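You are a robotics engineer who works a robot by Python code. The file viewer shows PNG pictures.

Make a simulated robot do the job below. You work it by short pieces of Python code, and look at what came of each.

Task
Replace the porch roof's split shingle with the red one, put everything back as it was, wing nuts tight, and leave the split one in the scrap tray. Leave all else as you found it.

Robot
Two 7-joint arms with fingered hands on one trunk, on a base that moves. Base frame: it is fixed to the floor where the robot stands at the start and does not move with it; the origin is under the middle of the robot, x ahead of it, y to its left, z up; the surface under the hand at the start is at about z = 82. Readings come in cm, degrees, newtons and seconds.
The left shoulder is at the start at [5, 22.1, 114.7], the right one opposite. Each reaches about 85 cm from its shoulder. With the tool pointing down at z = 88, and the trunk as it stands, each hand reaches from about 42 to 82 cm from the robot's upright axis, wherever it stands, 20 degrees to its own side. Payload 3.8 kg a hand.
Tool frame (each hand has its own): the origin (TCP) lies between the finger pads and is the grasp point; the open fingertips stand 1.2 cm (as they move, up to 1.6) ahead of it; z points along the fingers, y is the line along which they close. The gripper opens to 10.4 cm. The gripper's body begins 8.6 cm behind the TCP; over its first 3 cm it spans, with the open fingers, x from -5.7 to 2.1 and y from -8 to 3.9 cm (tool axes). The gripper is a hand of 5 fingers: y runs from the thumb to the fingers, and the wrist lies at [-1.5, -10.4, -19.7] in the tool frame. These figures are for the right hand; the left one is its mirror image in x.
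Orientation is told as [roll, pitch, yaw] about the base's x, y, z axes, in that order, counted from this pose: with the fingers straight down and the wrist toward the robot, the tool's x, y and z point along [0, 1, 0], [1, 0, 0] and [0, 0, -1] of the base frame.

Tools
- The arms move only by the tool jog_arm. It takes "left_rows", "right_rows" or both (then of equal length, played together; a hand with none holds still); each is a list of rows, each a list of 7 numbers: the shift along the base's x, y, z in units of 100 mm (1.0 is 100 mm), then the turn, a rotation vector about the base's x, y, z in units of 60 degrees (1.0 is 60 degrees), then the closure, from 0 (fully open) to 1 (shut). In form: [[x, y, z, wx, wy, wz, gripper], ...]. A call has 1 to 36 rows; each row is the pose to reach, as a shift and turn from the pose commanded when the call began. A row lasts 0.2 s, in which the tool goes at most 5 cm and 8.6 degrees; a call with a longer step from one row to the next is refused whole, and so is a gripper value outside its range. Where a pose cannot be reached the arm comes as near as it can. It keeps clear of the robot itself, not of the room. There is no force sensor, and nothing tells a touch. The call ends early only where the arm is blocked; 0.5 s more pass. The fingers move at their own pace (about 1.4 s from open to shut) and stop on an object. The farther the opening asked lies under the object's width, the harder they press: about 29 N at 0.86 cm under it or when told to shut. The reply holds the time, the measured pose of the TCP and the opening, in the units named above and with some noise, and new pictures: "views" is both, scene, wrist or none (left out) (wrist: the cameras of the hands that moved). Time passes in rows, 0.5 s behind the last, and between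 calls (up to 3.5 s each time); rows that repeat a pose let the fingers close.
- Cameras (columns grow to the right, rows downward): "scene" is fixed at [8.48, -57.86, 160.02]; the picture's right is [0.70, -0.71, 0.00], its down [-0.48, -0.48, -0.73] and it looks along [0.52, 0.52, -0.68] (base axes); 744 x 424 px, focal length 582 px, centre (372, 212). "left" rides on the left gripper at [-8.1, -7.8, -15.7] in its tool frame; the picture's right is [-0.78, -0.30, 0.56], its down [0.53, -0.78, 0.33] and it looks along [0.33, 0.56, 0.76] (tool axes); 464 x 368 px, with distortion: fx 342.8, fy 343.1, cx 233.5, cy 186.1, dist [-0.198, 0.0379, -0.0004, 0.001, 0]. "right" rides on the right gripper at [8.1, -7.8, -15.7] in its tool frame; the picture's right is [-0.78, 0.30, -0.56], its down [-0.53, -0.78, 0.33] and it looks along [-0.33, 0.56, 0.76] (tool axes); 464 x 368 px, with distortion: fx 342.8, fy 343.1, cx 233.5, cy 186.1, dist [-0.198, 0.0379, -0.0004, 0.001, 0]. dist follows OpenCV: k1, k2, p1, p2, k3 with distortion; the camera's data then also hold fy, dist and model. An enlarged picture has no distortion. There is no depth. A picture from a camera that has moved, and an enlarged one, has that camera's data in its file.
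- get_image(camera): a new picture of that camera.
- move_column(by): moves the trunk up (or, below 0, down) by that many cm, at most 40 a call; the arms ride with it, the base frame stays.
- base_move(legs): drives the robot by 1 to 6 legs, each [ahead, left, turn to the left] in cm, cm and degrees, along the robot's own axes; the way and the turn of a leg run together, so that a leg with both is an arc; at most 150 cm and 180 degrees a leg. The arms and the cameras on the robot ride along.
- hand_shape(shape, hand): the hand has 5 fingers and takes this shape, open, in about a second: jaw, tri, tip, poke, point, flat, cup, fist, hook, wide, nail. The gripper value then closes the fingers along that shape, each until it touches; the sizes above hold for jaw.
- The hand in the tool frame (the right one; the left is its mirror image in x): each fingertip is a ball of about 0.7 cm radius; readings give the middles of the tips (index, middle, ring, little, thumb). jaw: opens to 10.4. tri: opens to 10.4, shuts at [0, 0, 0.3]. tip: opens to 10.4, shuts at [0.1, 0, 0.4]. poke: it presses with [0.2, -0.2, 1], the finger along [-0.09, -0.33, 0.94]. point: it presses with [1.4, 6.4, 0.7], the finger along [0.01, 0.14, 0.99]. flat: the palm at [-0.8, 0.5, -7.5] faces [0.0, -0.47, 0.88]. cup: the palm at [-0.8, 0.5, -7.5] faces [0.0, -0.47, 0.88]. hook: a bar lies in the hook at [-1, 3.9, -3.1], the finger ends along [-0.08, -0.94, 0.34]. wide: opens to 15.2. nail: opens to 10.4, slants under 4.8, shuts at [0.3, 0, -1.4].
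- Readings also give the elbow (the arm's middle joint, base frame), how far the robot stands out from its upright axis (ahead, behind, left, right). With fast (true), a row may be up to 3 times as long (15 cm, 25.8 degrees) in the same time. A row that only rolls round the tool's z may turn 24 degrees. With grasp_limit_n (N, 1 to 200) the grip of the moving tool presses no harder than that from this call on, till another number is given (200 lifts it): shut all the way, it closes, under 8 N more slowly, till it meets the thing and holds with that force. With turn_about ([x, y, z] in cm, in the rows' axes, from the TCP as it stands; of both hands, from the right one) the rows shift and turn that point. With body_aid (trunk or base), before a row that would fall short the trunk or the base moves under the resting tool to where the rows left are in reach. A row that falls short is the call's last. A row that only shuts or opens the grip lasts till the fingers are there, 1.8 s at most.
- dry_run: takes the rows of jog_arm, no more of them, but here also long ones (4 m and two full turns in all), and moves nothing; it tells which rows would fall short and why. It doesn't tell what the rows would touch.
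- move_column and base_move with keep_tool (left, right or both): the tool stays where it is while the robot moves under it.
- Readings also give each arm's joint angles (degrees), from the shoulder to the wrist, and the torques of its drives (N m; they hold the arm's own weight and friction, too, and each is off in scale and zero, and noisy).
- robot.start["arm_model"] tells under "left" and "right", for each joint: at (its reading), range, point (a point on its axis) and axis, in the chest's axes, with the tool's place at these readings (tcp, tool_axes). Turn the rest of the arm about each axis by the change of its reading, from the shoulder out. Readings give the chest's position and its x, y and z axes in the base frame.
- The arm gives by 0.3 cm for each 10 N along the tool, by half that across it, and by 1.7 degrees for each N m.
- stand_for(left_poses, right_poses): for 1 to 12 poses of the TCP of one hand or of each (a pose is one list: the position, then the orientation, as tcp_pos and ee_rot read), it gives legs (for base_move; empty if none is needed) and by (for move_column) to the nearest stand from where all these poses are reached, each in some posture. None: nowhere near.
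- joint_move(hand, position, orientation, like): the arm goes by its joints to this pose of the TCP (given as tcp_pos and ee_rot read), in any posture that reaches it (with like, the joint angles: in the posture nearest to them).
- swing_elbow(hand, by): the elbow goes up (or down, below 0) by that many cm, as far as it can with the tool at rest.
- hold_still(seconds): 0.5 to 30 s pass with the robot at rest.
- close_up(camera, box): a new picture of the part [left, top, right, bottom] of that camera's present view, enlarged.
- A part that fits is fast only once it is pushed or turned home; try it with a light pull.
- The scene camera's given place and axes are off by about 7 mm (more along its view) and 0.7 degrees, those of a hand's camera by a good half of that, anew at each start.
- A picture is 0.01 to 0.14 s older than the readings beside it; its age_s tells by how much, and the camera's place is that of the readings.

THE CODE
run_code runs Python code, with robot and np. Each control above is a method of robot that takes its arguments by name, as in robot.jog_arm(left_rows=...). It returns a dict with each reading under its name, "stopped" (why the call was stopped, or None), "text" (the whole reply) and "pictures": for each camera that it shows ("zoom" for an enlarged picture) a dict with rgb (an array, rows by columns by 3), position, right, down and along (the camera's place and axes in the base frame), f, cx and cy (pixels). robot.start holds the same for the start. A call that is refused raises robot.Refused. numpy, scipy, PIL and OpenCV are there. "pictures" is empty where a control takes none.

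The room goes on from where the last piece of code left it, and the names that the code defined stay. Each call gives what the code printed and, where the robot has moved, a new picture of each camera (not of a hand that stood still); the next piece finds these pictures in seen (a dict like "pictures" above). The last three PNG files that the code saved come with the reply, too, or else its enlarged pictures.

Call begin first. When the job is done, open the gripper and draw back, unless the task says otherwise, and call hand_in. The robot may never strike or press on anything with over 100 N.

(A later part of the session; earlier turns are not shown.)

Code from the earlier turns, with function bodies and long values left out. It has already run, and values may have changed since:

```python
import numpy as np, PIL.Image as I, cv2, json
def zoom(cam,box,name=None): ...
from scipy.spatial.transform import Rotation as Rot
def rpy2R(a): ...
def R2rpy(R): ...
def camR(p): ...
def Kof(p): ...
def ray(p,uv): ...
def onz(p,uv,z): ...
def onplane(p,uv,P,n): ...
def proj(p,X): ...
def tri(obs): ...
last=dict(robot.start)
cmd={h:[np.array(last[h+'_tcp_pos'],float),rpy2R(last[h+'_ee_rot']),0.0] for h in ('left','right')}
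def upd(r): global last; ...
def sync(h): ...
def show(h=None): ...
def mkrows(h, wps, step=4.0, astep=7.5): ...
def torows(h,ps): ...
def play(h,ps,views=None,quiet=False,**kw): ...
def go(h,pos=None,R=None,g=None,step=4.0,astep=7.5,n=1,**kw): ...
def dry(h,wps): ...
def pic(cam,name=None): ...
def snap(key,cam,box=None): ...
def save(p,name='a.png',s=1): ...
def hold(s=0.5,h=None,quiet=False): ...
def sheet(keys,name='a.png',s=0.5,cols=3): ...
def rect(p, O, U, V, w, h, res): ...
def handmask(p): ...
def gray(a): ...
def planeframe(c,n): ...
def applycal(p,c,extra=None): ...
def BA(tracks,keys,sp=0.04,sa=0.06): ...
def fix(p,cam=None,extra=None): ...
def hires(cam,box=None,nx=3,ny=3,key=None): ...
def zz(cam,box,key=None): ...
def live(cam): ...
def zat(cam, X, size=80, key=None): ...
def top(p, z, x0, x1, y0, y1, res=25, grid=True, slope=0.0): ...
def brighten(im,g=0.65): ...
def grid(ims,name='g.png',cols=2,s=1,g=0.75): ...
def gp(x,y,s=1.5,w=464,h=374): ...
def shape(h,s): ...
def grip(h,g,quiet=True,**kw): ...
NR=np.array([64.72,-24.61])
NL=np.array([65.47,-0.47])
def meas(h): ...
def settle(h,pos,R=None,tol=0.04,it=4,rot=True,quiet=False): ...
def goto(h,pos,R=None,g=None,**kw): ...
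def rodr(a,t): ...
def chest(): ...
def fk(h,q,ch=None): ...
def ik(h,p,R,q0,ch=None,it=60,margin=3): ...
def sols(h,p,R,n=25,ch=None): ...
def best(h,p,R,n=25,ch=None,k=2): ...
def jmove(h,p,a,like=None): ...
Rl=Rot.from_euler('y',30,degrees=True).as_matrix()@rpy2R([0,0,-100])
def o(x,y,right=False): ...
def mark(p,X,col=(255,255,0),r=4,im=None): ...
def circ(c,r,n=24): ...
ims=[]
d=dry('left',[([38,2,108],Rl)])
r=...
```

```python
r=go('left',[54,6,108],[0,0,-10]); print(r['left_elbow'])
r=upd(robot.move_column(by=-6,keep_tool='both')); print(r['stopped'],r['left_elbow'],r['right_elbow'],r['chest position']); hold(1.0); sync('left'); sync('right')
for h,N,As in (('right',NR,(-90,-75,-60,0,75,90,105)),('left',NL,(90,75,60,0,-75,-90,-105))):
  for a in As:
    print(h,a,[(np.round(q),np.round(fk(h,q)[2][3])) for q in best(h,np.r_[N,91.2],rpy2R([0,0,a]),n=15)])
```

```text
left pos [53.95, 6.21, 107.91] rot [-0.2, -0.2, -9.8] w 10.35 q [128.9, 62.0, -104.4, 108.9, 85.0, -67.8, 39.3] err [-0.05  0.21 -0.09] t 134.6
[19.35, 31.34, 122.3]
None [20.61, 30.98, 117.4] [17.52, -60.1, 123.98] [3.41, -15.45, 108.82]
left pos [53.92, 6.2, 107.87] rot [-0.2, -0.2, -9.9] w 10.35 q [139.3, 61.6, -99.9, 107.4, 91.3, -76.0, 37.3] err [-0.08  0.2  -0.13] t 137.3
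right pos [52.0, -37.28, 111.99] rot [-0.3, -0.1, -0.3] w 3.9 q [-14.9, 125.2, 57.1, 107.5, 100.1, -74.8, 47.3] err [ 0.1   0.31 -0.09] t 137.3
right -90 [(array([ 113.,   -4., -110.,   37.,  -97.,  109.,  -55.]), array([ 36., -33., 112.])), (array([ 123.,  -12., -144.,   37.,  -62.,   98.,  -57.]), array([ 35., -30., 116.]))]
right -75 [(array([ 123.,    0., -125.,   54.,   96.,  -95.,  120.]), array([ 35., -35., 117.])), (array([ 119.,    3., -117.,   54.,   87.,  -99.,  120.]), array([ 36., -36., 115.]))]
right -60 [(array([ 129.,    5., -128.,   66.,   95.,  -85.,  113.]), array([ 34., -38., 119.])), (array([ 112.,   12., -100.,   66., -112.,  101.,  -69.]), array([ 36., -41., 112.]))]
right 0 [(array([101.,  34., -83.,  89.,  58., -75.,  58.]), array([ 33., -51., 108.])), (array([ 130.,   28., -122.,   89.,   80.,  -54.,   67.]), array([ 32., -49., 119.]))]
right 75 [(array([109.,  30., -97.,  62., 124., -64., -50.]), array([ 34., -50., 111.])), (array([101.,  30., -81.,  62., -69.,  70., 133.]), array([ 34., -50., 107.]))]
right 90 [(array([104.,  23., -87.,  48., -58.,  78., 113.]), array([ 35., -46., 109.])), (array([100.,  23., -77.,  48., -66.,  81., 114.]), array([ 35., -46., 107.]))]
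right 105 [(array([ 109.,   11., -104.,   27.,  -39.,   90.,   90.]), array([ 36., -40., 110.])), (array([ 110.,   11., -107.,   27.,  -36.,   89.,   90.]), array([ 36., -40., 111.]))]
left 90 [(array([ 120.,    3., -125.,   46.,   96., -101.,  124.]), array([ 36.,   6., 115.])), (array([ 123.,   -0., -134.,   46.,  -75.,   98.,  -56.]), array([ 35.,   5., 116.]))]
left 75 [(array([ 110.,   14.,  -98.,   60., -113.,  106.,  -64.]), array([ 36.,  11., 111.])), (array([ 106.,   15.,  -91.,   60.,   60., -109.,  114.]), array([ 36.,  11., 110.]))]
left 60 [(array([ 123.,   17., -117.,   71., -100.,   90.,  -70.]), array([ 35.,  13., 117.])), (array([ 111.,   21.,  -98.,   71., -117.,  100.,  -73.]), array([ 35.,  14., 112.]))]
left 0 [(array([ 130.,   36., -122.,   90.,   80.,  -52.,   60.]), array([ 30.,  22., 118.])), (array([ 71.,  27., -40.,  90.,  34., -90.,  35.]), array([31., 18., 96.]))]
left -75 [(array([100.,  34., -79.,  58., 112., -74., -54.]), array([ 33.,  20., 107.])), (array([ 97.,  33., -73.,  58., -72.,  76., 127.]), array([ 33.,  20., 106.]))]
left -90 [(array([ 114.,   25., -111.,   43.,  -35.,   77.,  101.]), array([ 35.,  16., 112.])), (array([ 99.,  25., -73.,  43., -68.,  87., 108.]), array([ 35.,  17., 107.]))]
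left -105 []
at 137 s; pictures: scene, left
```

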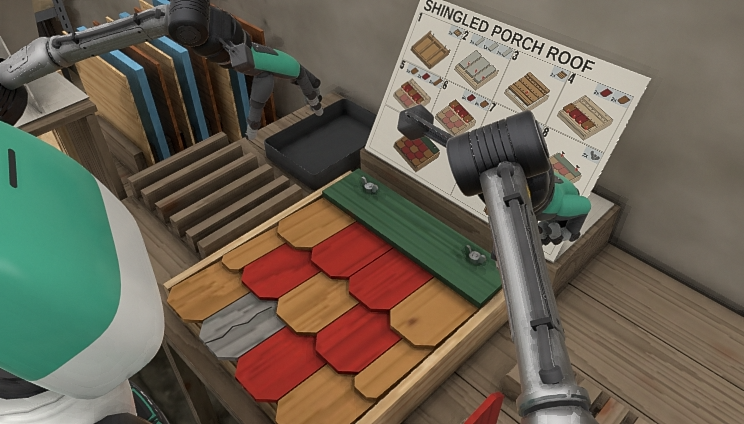

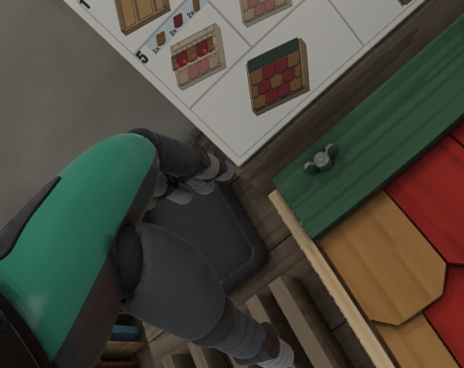

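```python
r=go('right',[44,-46,114],[0,0,10]); print(r['right_elbow'])
q0=np.array(last['right_joint angles']); p_,R_=np.array([46,-42,114.]),rpy2R([0,0,10])
q1,e=ik('right',p_,R_,[120,60,-70,110,90,-85,30]); print(q0,q1,e)
for t in np.linspace(0,1,9):
    P,Rr,pts,_=fk('right',q0+(q1-q0)*t); print(P,R2rpy(Rr),pts[3])
```

```text
right pos [43.99, -46.01, 113.98] rot [0.2, 0.0, 10.2] w 3.9 q [-3.5, 102.7, 57.4, 113.9, 103.8, -87.0, 26.2] err [-0.01 -0.01 -0.02] t 138.5
[11.17, -65.52, 115.94]
[ -3.5 102.7  57.4 113.9 103.8 -87.   26.2] [124.69  70.94 -67.41 112.92  93.53 -95.93  33.6 ] 7.437134600323177e-05
[ 43.96 -45.98 113.95] [ 0.21  0.08 10.24] [ 11.36 -65.5  116.  ]
[ 43.3  -49.14 113.69] [ 2.87 -0.61  5.03] [  9.58 -66.13 114.32]
[ 42.95 -50.96 113.  ] [ 6.29 -0.87  1.94] [  8.89 -66.55 112.26]
[ 43.08 -51.34 112.2 ] [ 9.52 -0.8   1.02] [  9.32 -66.75 110.29]
[ 43.67 -50.4  111.65] [11.66 -0.63  2.  ] [ 10.72 -66.7  108.88]
[ 44.47 -48.49 111.56] [12.03 -0.48  4.26] [ 12.76 -66.4  108.39]
[ 45.23 -46.07 111.98] [10.21 -0.34  6.98] [ 15.   -65.87 109.02]
[ 45.76 -43.72 112.83] [ 6.11 -0.15  9.19] [ 16.95 -65.14 110.79]
[ 46. -42. 114.] [ 0. -0. 10.] [ 18.16 -64.26 113.54]
at 139 s; pictures: scene, right
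```

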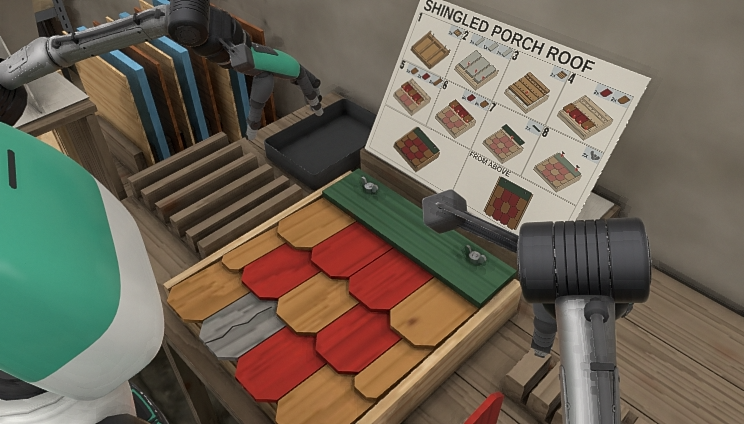

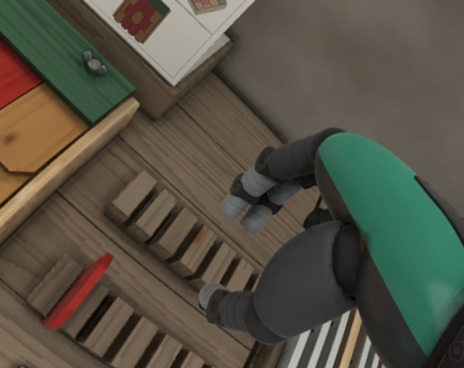

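```python
r=jmove('right',p_,[0,0,10],q1); print(r['right_elbow']); print(r['text'][-400:])
```

```text
right pos [46.02, -41.97, 114.22] rot [0.1, -0.3, 9.9] w 3.9 q [116.8, 69.8, -58.9, 113.2, 91.4, -98.0, 34.0] err [0.02 0.03 0.22] t 142.9
[19.09, -64.1, 112.81]
16.8, 69.8, -58.9, 113.2, 91.4, -98.0, 34.0]
right_joint torques: [7.96, -1.97, 4.83, -1.89, -0.34, 0.48, -0.09]
right_elbow: [19.09, -64.1, 112.81]
trunk travel left (down, up): [-16.5, 29.2]
robot x, y, heading: [-0.17, -15.48, 0.2]
stands out: [61.7, 31.6, 53.4, 56.0]
chest position: [3.17, -15.52, 109.16]
chest axes: [[0.9764, 0.0008, -0.2161], [-0.0008, 1.0, 0.0001], [0.2161, 0.0001, 0.9764]]
at 143 s; pictures: scene, right, left
```

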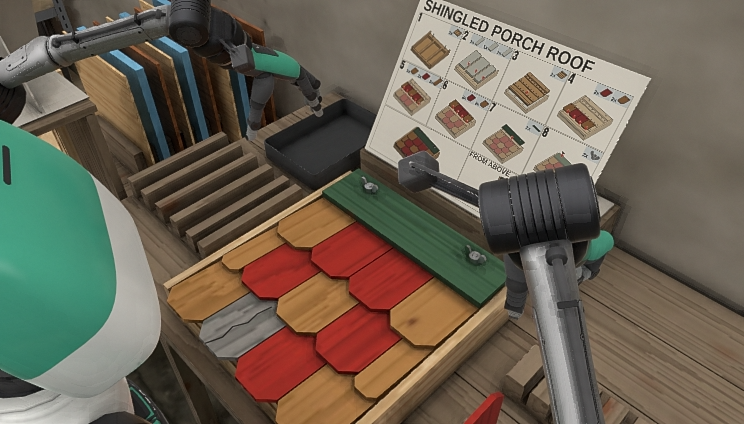

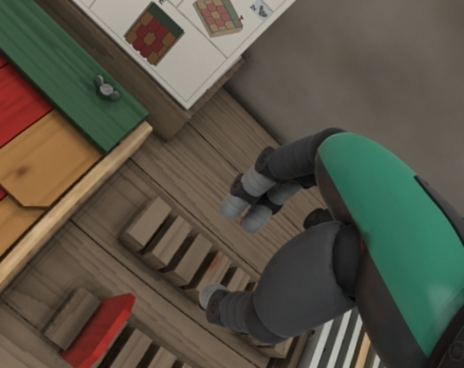

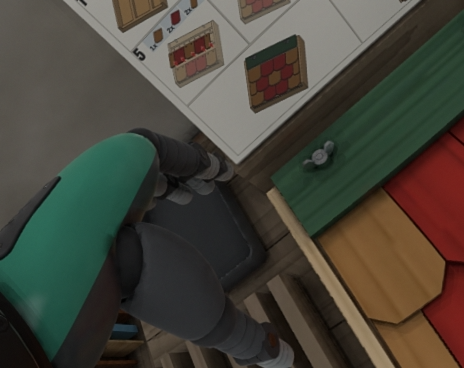

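```python
r=go('right',[56,-28,104],[0,0,0])
r=upd(robot.base_move(legs=[[3,0,0]])); print(r['stopped'],r['robot x, y, heading']); hold(1.5); sync('left'); sync('right')
P=np.r_[NR,95.0]
r=goto('right',P,[0,0,0])
print(dry('right',[(None,[0,0,a]) for a in (-30,-60,-85,-60,-30,0,30,60,95)]))
```

```text
right pos [56.03, -27.97, 103.74] rot [0.3, 0.1, 0.0] w 3.9 q [113.5, 44.9, -76.3, 106.0, 71.0, -89.8, 59.1] err [ 0.03  0.03 -0.26] t 144.6
None [2.92, -15.54, 0.0]
left pos [56.91, 6.34, 107.8] rot [-0.2, -0.1, -10.0] w 10.35 q [138.6, 61.6, -98.7, 107.4, 91.1, -76.6, 37.2] err [ 2.99  0.14 -0.07] t 147.7
right pos [59.09, -27.97, 103.78] rot [-0.1, 0.1, 0.0] w 3.9 q [113.6, 44.7, -76.3, 105.9, 71.0, -90.1, 58.9] err [ 3.09  0.03 -0.22] t 147.7
right at [64.63, -24.54, 95.02] [-0.1, 0.1, 0.0] off [-0.09  0.07  0.02] cmd off [-0.09  0.17 -0.17] w 3.9
every row is in reach
right fingertips at the last pose, as now bent (base frame): [[63.5, -21.9, 94.5], [65.3, -21.7, 94.5], [67.2, -24.9, 100.4], [68.3, -25.0, 101.1], [64.8, -27.2, 94.6]]
at 151 s; pictures: scene, right, left
```

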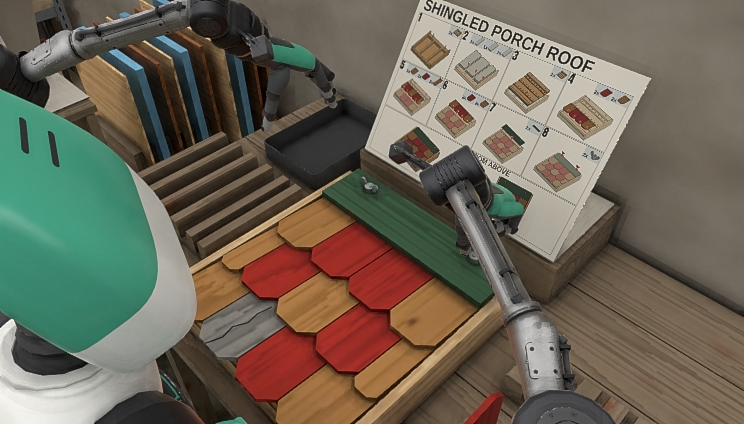

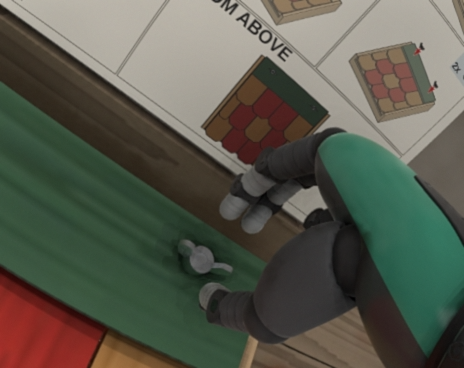

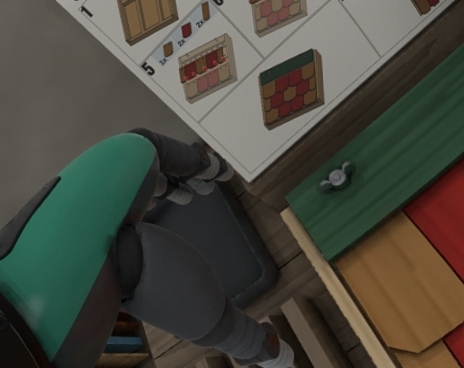

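```python
from scipy.ndimage import map_coordinates, gaussian_filter
def topc(p,X,half=2.5,res=80):
    im,_=rect(p,[X[0]+half,X[1]+half,X[2]],[0,-1,0],[-1,0,0],2*half,2*half,res); return im
def findcirc(p,X,r=0.885,srch=0.5,sign=1,half=2.5,res=80):
    im=topc(p,X,half,res); g=gaussian_filter(im.astype(float).min(2),1.0)
    t=np.linspace(0,2*np.pi,72,endpoint=False); c0=half*res
    d=np.arange(-srch*res,srch*res+1,1.0); du,dv=np.meshgrid(d,d)
    def ring(rr): return map_coordinates(g,[c0+dv[...,None]+rr*res*np.sin(t),c0+du[...,None]+rr*res*np.cos(t)],order=1)
    sc=np.clip(sign*(ring(r-0.04)-ring(r+0.04)),-5,25).mean(-1); j,i=np.unravel_index(sc.argmax(),sc.shape)
    im=im.copy(); cv2.circle(im,(int(c0+d[i]),int(c0+d[j])),int(r*res),(255,255,0),1); cv2.drawMarker(im,(int(c0),int(c0)),(255,0,0),0,12,1)
    return np.array([X[0]-d[j]/res,X[1]-d[i]/res,X[2]]),sc.max(),im
ims=[]
for a in (-30,-60,-85,-60,-30,0,30,60,95,0):
    r=go('right',None,[0,0,a],astep=6,quiet=True)
    if r['stopped']: break
    e0=meas('right')[0]-P
    hold(0.5,quiet=True)
    p=zat('right',np.r_[NR,91.25],90); c,s,im=findcirc(p,np.r_[NR,91.25]); ims.append(im)
    print(a,'e0',e0,'tcp-P',meas('right')[0]-P,last['right_ee_rot'],'hub',c,round(s,1),'hub-tcp',(c-meas('right')[0])[:2],np.round(last['right_joint angles']),last['chest position'])
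grid(ims,'g1.png',cols=5,s=0.7)
```

```text
-30 e0 [ 0.    0.17 -0.07] tcp-P [-0.08  0.24 -0.05] [0.1, 0.1, -30.0] hub [ 64.69 -24.65  91.25] 21.0 hub-tcp [ 0.05 -0.28] [107.  27. -84.  90.  57. -98.  88.] [6.49, -15.47, 108.73]
-60 e0 [-0.18  0.2  -0.29] tcp-P [-0.2   0.23 -0.29] [0.0, -0.1, -59.9] hub [ 64.84 -24.43  91.25] 21.3 hub-tcp [ 0.33 -0.05] [ 112.   16.  -92.   76.   64. -110.  112.] [6.48, -15.47, 108.78]
-85 e0 [-0.29  0.11 -0.05] tcp-P [-0.26  0.11 -0.03] [0.1, 0.1, -84.7] hub [ 64.69 -24.5   91.25] 21.4 hub-tcp [0.23 0.  ] [ 118.    5. -105.   58.   83. -112.  130.] [6.34, -15.52, 108.93]
-60 e0 [-0.21  0.15 -0.01] tcp-P [-0.21  0.17 -0.03] [0.0, -0.1, -59.9] hub [ 64.67 -24.4   91.25] 21.3 hub-tcp [0.16 0.04] [ 121.   15. -104.   75.   76. -102.  115.] [6.36, -15.53, 108.93]
-30 e0 [-0.21  0.14 -0.01] tcp-P [-0.17  0.15 -0.06] [-0.2, -0.1, -30.1] hub [ 64.69 -24.47  91.25] 20.9 hub-tcp [ 0.14 -0.01] [ 124.   26. -105.   90.   71.  -87.   94.] [6.61, -15.61, 108.54]
0 e0 [-0.23  0.13  0.  ] tcp-P [-0.22  0.14 -0.01] [-0.1, -0.2, 0.0] hub [ 64.69 -24.67  91.25] 21.3 hub-tcp [ 0.19 -0.2 ] [ 122.   36. -103.   97.   72.  -69.   66.] [6.55, -15.45, 108.78]
30 e0 [-0.21  0.16 -0.04] tcp-P [-0.08  0.1  -0.04] [0.1, -0.1, 29.9] hub [ 64.62 -24.63  91.25] 21.0 hub-tcp [-0.02 -0.12] [119.  42. -99.  94.  87. -56.  26.] [6.5, -15.45, 108.47]
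60 e0 [-0.21  0.18  0.04] tcp-P [-0.23  0.19  0.01] [0.3, -0.2, 59.8] hub [ 64.71 -24.61  91.25] 21.2 hub-tcp [ 0.22 -0.19] [112.  40. -90.  82. 108. -61. -20.] [6.58, -15.51, 108.5]
95 e0 [-0.12  0.52 -0.08] tcp-P [-0.09  0.35 -0.12] [0.2, -0.2, 94.9] hub [ 64.91 -24.48  91.25] 21.1 hub-tcp [ 0.28 -0.22] [106.  28. -83.  58. 121. -82. -64.] [6.57, -15.48, 108.52]
0 e0 [-0.17  0.14 -0.04] tcp-P [-0.17  0.13 -0.06] [-0.1, -0.1, 0.0] hub [ 64.78 -24.46  91.25] 21.3 hub-tcp [0.23 0.02] [ 125.   36. -106.   97.   74.  -68.   66.] [6.58, -15.47, 108.47]
at 173 s; pictures: scene, g1.png
```

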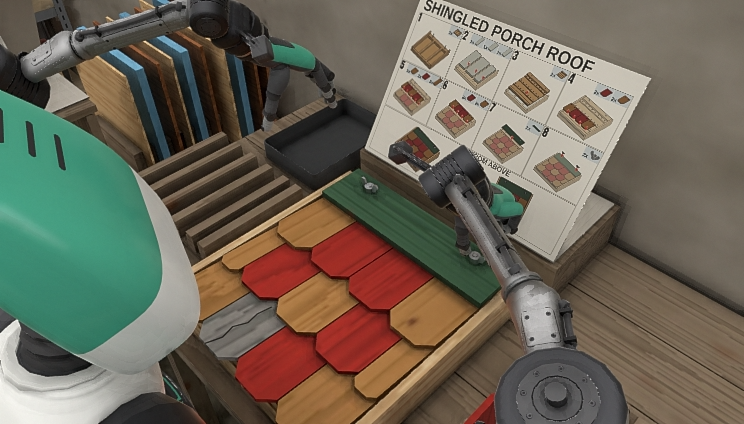

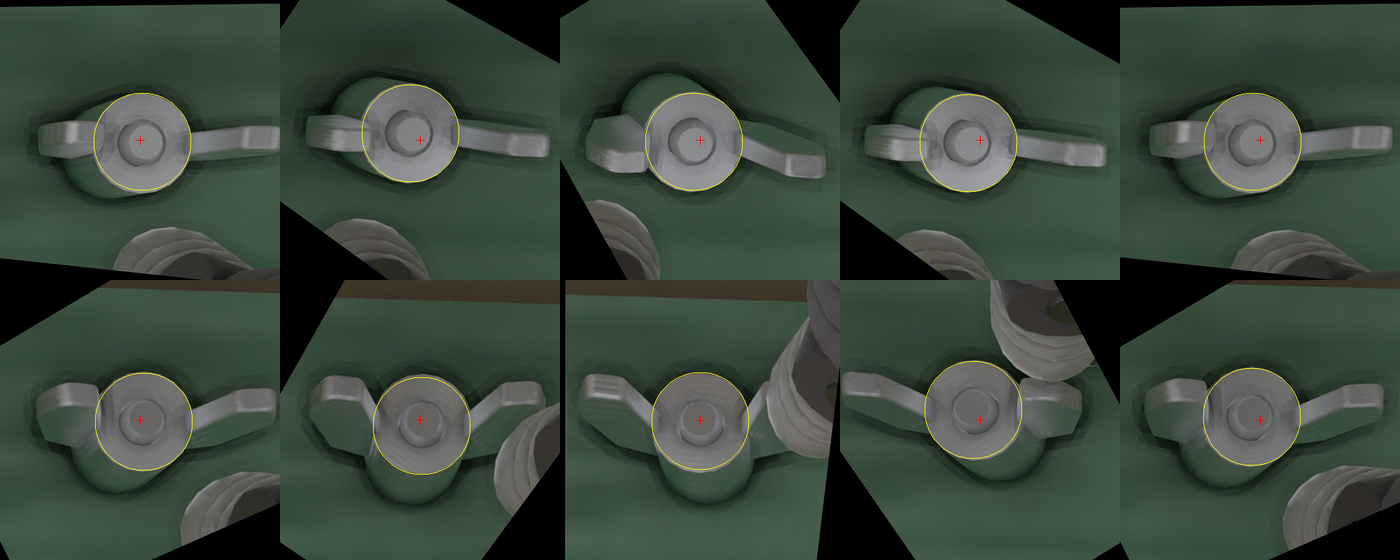

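```python
NRc=np.array([64.78,-24.52])
def intool(h,X):
    p,R=meas(h); return R.T@(np.array(X)-p)
def nutlook(h,N,z,size=90,**kw):
    p=zat(h,np.r_[N,z],size); c,s,im=findcirc(p,np.r_[N,z],**kw)
    print('hub',c,'score',round(s,1),'in tool',intool(h,c),'hub-tcp',c-meas(h)[0]); return p,c,im
go('right',np.r_[NRc,93.0],[0,0,-1.5],step=1.0)
go('right',np.r_[NRc,91.25],step=0.6,n=2); hold(0.5,'right')
p,c,im=nutlook('right',NR,91.25)
pl=zat('left',np.r_[NR,91],80); ps=zat('scene',np.r_[NR,91.5],70)
grid([p['rgb'],im,pl['rgb'],ps['rgb'][25:399,140:604]],'g1.png',s=1.3)
```

```text
right pos [64.74, -24.45, 92.91] rot [0.0, -0.1, -1.3] w 3.9 q [123.0, 35.2, -106.4, 97.0, 71.1, -67.1, 68.8] err [-0.04  0.07 -0.09] t 173.8
right pos [64.75, -24.46, 91.14] rot [0.0, -0.1, -1.3] w 3.93 q [121.4, 35.2, -107.0, 97.1, 69.3, -66.0, 69.9] err [-0.03  0.06 -0.11] t 174.6
right pos [64.74, -24.45, 91.14] rot [0.0, -0.1, -1.3] w 3.93 q [121.4, 35.2, -107.0, 97.1, 69.3, -66.0, 69.9] err [-0.04  0.07 -0.11] t 175.1
hub [ 64.75 -24.51  91.25] score 19.2 in tool [-0.06  0.01 -0.11] hub-tcp [ 0.01 -0.06  0.11]
at 175 s; pictures: scene, right, g1.png
```

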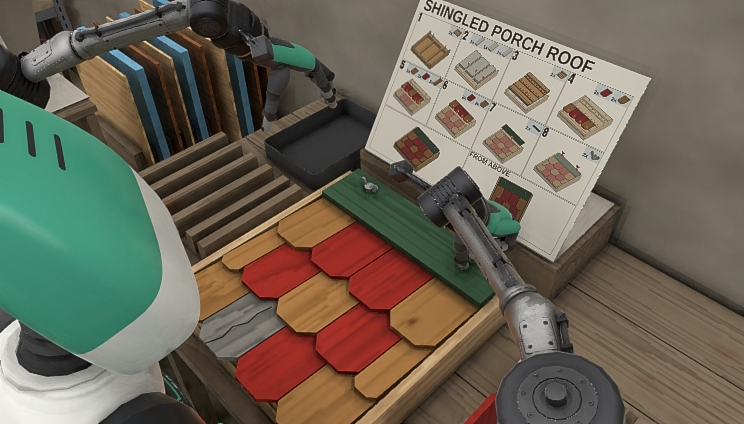

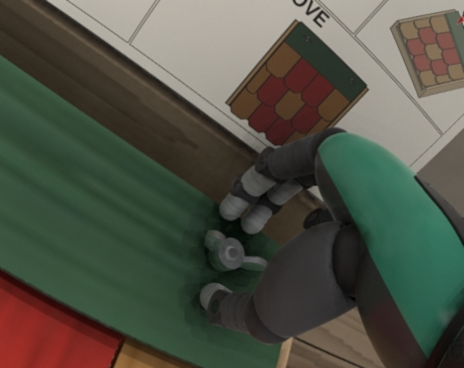

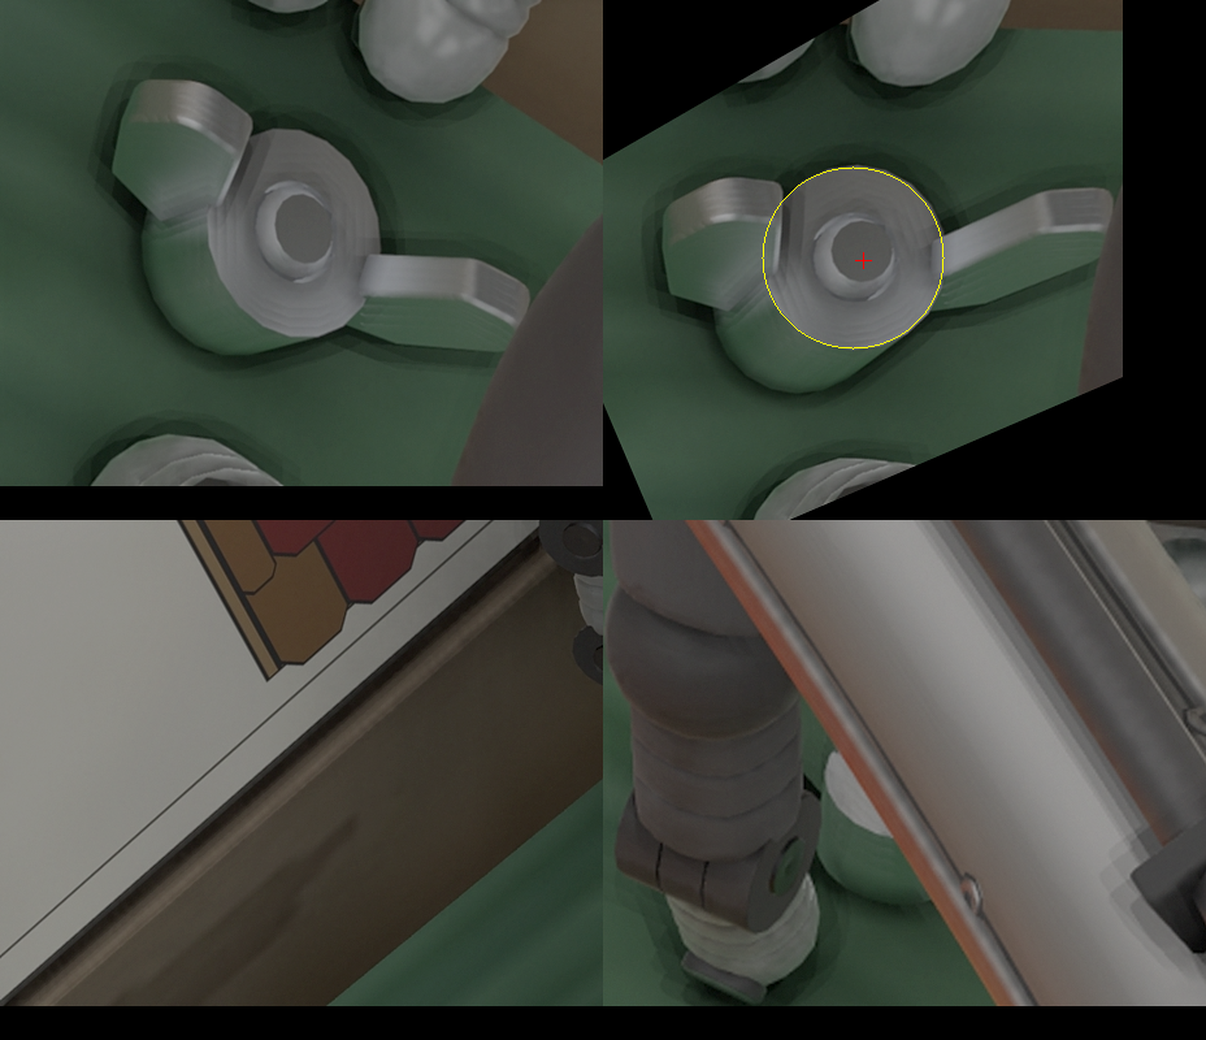

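```python
CAMT={}
for h in ('left','right'):
    p=live(h); P_,R_=meas(h); CAMT[h]=(R_.T@(p['position']-P_),R_.T@camR(p))
print(CAMT)
def lookpose(h,cpos,target,Rg,n=(0.0,-0.15)):
    if np.shape(Rg)==(3,): Rg=rpy2R(Rg)
    t,Rc=CAMT[h]; d=Rg@Rc@np.array([n[0],n[1],1.]); d/=np.linalg.norm(d)
    w=np.array(target,float)-cpos; w/=np.linalg.norm(w); ax=np.cross(d,w); an=np.arctan2(np.linalg.norm(ax),d@w)
    R=Rot.from_rotvec(ax/np.linalg.norm(ax)*an).as_matrix()@Rg
    return np.array(cpos,float)-R@t,R
p_,R_=lookpose('left',np.array([50,10,108.]),np.r_[NR,91.5],[0,0,-70],n=(0.1,-0.3)); print(p_,R2rpy(R_)); d=dry('left',[(p_,R_)]); print(d)
```

```text
{'left': (array([ -8.19,  -7.61, -15.88]), array([[-0.78,  0.53,  0.34],
       [-0.29, -0.78,  0.56],
       [ 0.56,  0.33,  0.76]])), 'right': (array([  8.16,  -7.66, -15.9 ]), array([[-0.78, -0.53, -0.33],
       [ 0.3 , -0.78,  0.56],
       [-0.56,  0.33,  0.76]]))}
[61.52  0.48 95.6 ] [  0.23 -19.47 -73.11]
every row is in reach
left fingertips at the last pose, as now bent (base frame): [[62.6, -5.0, 97.3], [64.3, -4.7, 97.2], [65.9, -4.1, 97.7], [67.0, -2.8, 99.4], [60.0, 5.7, 93.5]]
at 175 s; pictures: scene
```

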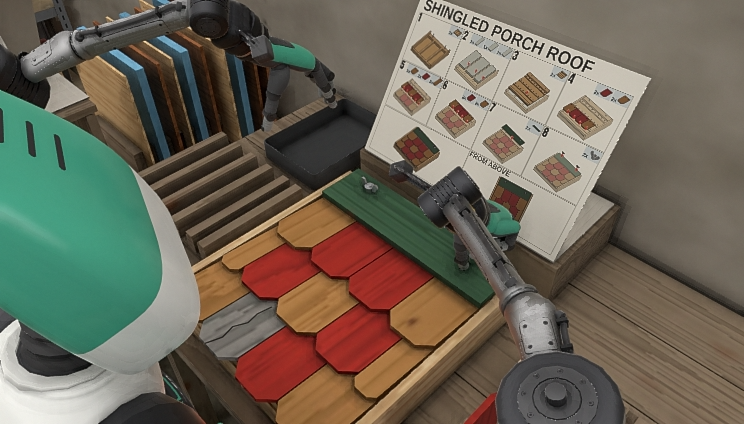

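```python
p_,R_=lookpose('left',np.array([48,14,111.]),np.r_[NR,91.5],[0,0,-70],n=(0.1,-0.3))
r=go('left',p_,R_,g=0.6); print(r['left_elbow'])
go('right',np.r_[NRc,91.32],quiet=True)
r=grip('right',1.0,quiet=False); r=grip('right',1.0,quiet=False); print(r['right_joint torques'])
pa,c,im=nutlook('right',NR,91.25); pl=zat('left',np.r_[NR,91.5],78)
r=go('right',np.r_[NRc,91.34],[0,0,45],astep=4); print(r['right_fingertips'],r['right_joint torques'])
pb,c,im2=nutlook('right',NR,91.25); pl2=zat('left',np.r_[NR,91.5],78)
grid([pa['rgb'],im,pl['rgb'],pb['rgb'],im2,pl2['rgb']],'g1.png',cols=3)
```

```text
left pos [59.38, 4.84, 98.34] rot [0.2, -18.7, -73.0] w 4.26 q [108.4, 65.0, -88.0, 89.9, 136.7, -61.2, -57.2] err [-0.12  0.05 -0.01] t 177.6
[25.33, 31.89, 109.23]
1.0 w 0.95 [[0.93, 0.93, 0.31], [-0.89, 1.19, 0.42], [-2.5, -0.66, -6.05], [-3.63, -0.79, -6.54], [0.15, -1.26, 0.14]]
1.0 w 0.79 [[0.92, 0.86, 0.29], [-1.23, 1.02, 0.29], [-2.5, -0.57, -6.49], [-3.72, -0.57, -7.06], [0.18, -1.03, 0.21]]
[16.6, 1.36, 7.5, -3.86, -1.65, -0.63, -0.14]
hub [ 64.82 -25.09  91.25] score 8.0 in tool [-0.82  0.19  0.03] hub-tcp [ 0.17 -0.82 -0.03]
right pos [64.45, -24.4, 91.34] rot [0.0, 0.0, 45.1] w 0.79 q [114.5, 41.9, -99.6, 90.1, 96.7, -51.2, 2.9] err [-0.33  0.12  0.  ] t 183.8
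[[0.67, 0.67, 0.32], [-0.97, 1.27, 0.42], [-2.57, -0.41, -6.6], [-3.72, -0.57, -7.06], [0.03, -1.08, 0.22]] [17.39, 2.11, 9.46, -4.19, -1.38, 1.08, -0.27]
hub [ 65.22 -24.4   91.25] score 7.9 in tool [-0.54  0.55  0.09] hub-tcp [ 0.77  0.   -0.09]
at 184 s; pictures: scene, right, left, g1.png
```

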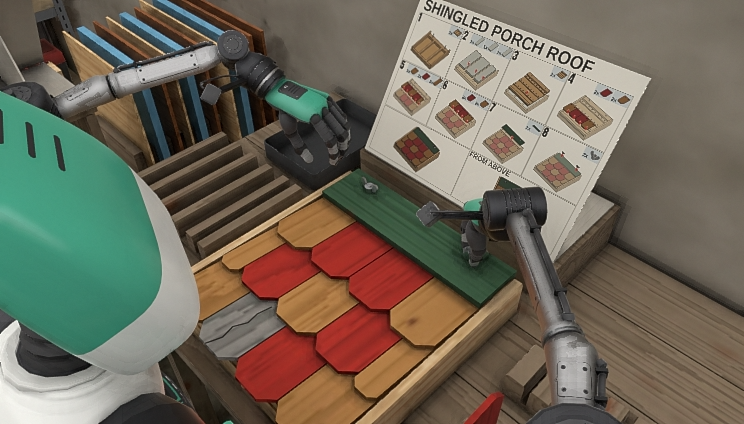

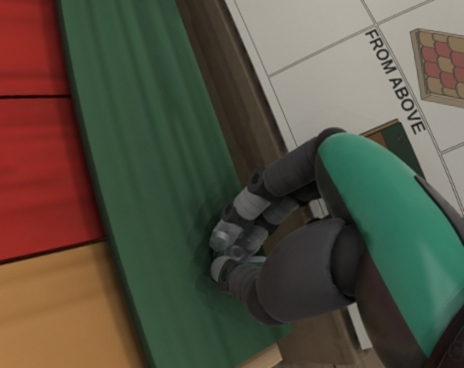

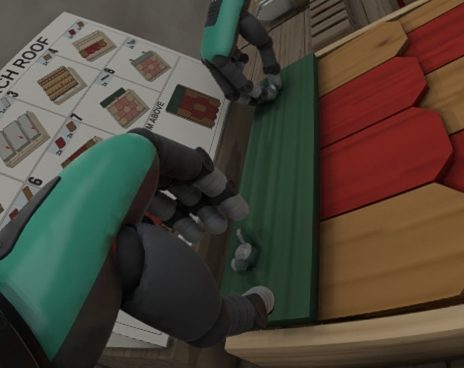

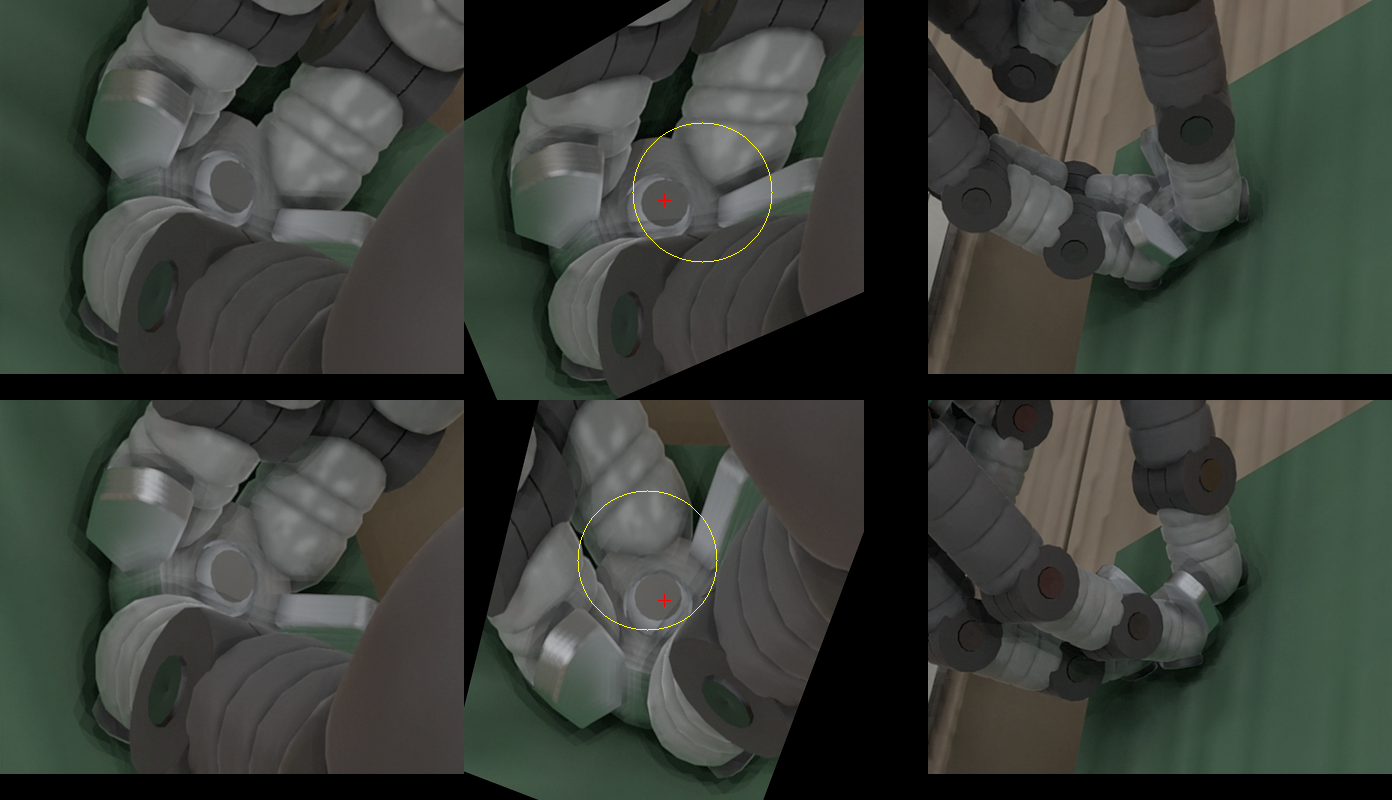

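```python
r=go('right',np.r_[NRc,91.36],[0,0,95],astep=5); print(r['right_fingertips'],r['right_joint torques'])
grip('right',0.55,quiet=False)
go('right',np.r_[NRc,92.0],[0,0,0],astep=8)
hold(0.5,quiet=True)
def nutz(h,N,zs=np.arange(91.0,93.2,0.02)):
    # hub top from the own camera: the height at which the circle's centre lies on the stud axis
    p=zat(h,np.r_[N,91.6],100); return p
pa=zat('right',np.r_[NR,91.5],100); pl=zat('left',np.r_[NR,91.5],78)
c,s,im=findcirc(pa,np.r_[NR,91.25]); c2,s2,im2=findcirc(pl,np.r_[NR,91.25],srch=0.8)
X=tri([(pa,proj(pa,c)[0]),(pl,proj(pl,c2)[0])]); print(c,s,c2,s2,X)
grid([pa['rgb'],im,pl['rgb'],im2],'g1.png',cols=2,s=1.3)
```

```text
right pos [64.46, -24.68, 91.41] rot [0.1, 0.0, 94.8] w 0.71 q [104.5, 29.0, -86.4, 59.8, 122.6, -78.5, -66.1] err [-0.32 -0.16  0.05] t 186.5
[[0.91, 0.5, 0.15], [-0.89, 1.29, 0.46], [-2.57, -0.41, -6.6], [-3.72, -0.57, -7.06], [-0.17, -1.08, 0.3]] [18.92, -0.44, 7.44, -0.77, 0.11, 1.49, -0.23]
0.55 w 4.78 [[0.99, 3.01, 0.39], [-0.87, 3.11, 0.45], [-2.53, -0.72, -5.61], [-3.61, -0.78, -6.2], [-0.07, -3.17, 0.29]]
right pos [64.66, -24.6, 91.97] rot [0.1, -0.2, 0.0] w 4.8 q [124.4, 35.5, -109.3, 98.0, 71.6, -64.3, 69.0] err [-0.12 -0.08 -0.03] t 191.9
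[ 64.75 -24.57  91.25] 21.3692711677688 [ 64.68 -24.25  91.25] 11.382210741771106 (array([ 64.86, -24.68,  91.02]), [0.01, 0.01])
at 192 s; pictures: scene, right, g1.png
```

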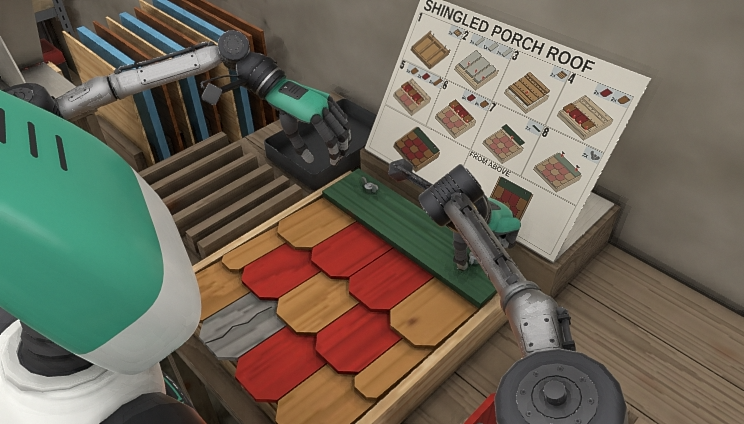

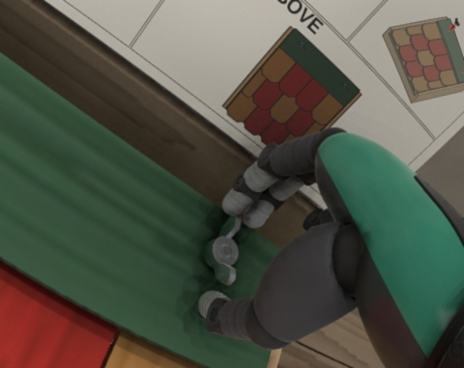

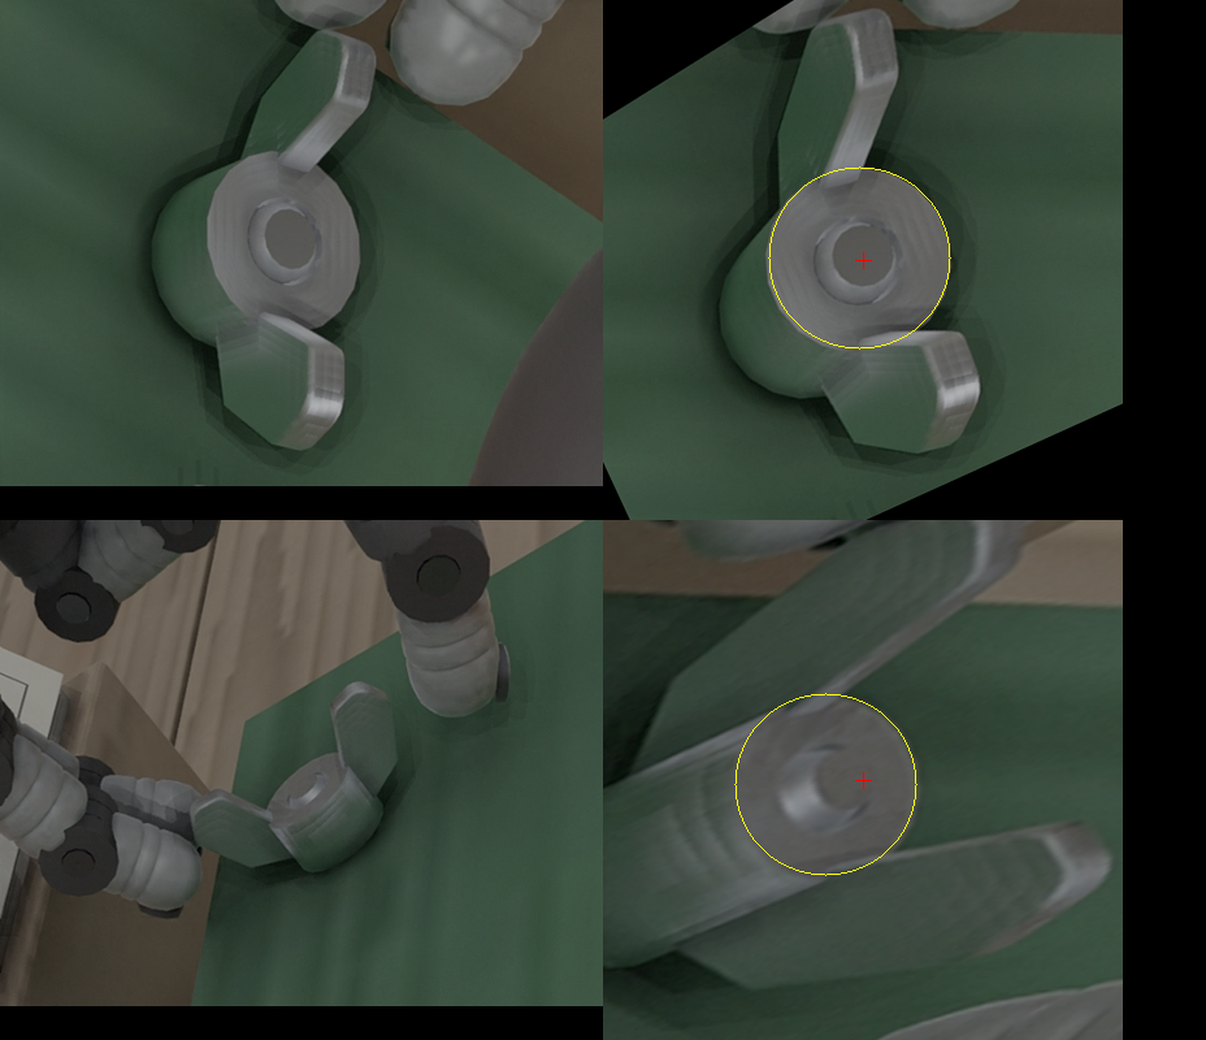

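```python
def stroke(h,N,z,a0,a1,dz=0.0,lim=12,keep=False,astep=8,gopen=0.55):
    r=play(h,mkrows(h,[(np.r_[N,z+0.5],rpy2R([0,0,(a0+R2rpy(cmd[h][1])[2])/2]),gopen),(np.r_[N,z+0.4],rpy2R([0,0,a0]),gopen),(np.r_[N,z],None,gopen,2)],astep=12),quiet=True)
    if r['stopped']: return False
    r=grip(h,1.0,grasp_limit_n=lim); w0=r[h+'_grip_width']; t0=r[h+'_fingertips']
    r=play(h,mkrows(h,[(np.r_[N,z+dz/2],rpy2R([0,0,(a0+a1)/2]),1.0),(np.r_[N,z+dz],rpy2R([0,0,a1]),1.0)],astep=astep),quiet=True)
    print('w',w0,r[h+'_grip_width'],'tips',[t0[i] for i in (0,1,4)],[r[h+'_fingertips'][i] for i in (0,1,4)],'err',meas(h)[0]-cmd[h][0],r[h+'_ee_rot'])
    if r['stopped']: return False
    if not keep: grip(h,gopen)
    return True
obsL=[zat('left',np.r_[NR,91.5],78)['rgb']]; own=[]
turnR=104
for i in range(2):
    if not stroke('right',NRc,91.35,-82,96,0.05): break
    turnR+=180
    go('right',np.r_[NRc,92.0],[0,0,0],astep=12,quiet=True)
    obsL.append(zat('left',np.r_[NR,91.5],78)['rgb']); pa=zat('right',np.r_[NR,91.5],100); own.append(pa['rgb'])
grid(obsL+[own[0]*0]+own,'g1.png',cols=3)
```

```text
w 1.2 1.1 tips [[0.9, 0.87, 0.51], [-0.93, 1.12, 0.39], [0.01, -1.7, 0.25]] [[0.83, 1.07, 0.42], [-0.92, 0.84, 0.25], [0.04, -1.51, 0.26]] err [ 0.02 -0.02  0.06] [0.0, -0.5, 96.1]
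w 0.94 0.89 tips [[0.89, 1.12, 0.38], [-0.9, 0.92, 0.32], [0.01, -1.47, 0.24]] [[0.75, 0.97, 0.45], [-0.81, 0.99, 0.46], [-0.07, -1.32, 0.33]] err [0.03 0.05 0.12] [-0.3, -0.4, 96.0]
at 221 s; pictures: scene, g1.png
```

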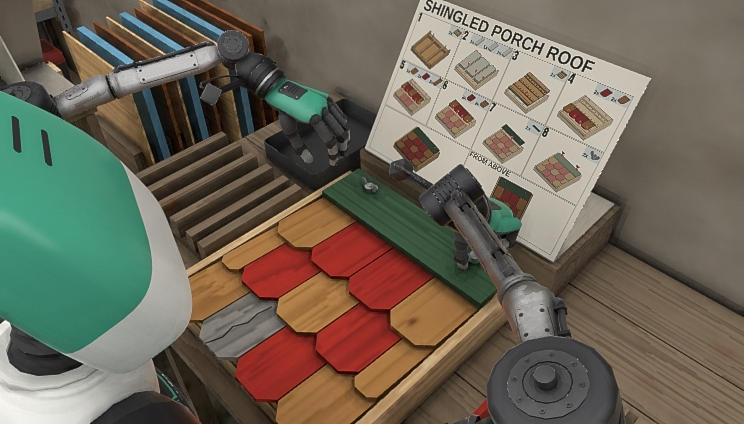

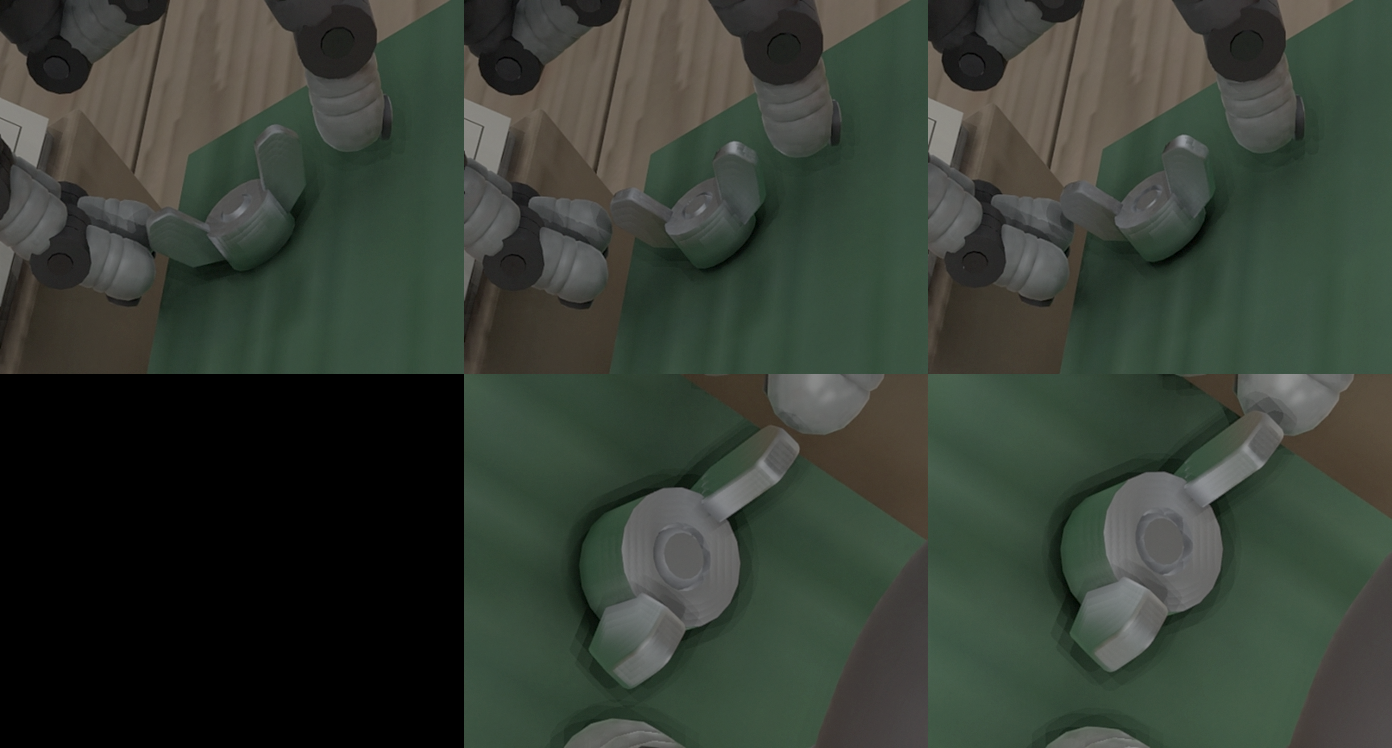

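```python
pa=zat('right',np.r_[NR,91.4],78); pl=zat('left',np.r_[NR,91.2],78)
def crop(im,c,hw,s): 
    return cv2.resize(im[int(c[1]-hw):int(c[1]+hw),int(c[0]-hw):int(c[0]+hw)],None,fx=s,fy=s,interpolation=cv2.INTER_CUBIC)
grid([crop(obsL[0],(230,200),80,4),crop(obsL[2],(215,193),80,4),crop(pa['rgb'],(232,187),160,2)],'g1.png',cols=3,g=0.6)
```

```text
at 221 s; pictures: g1.png
```

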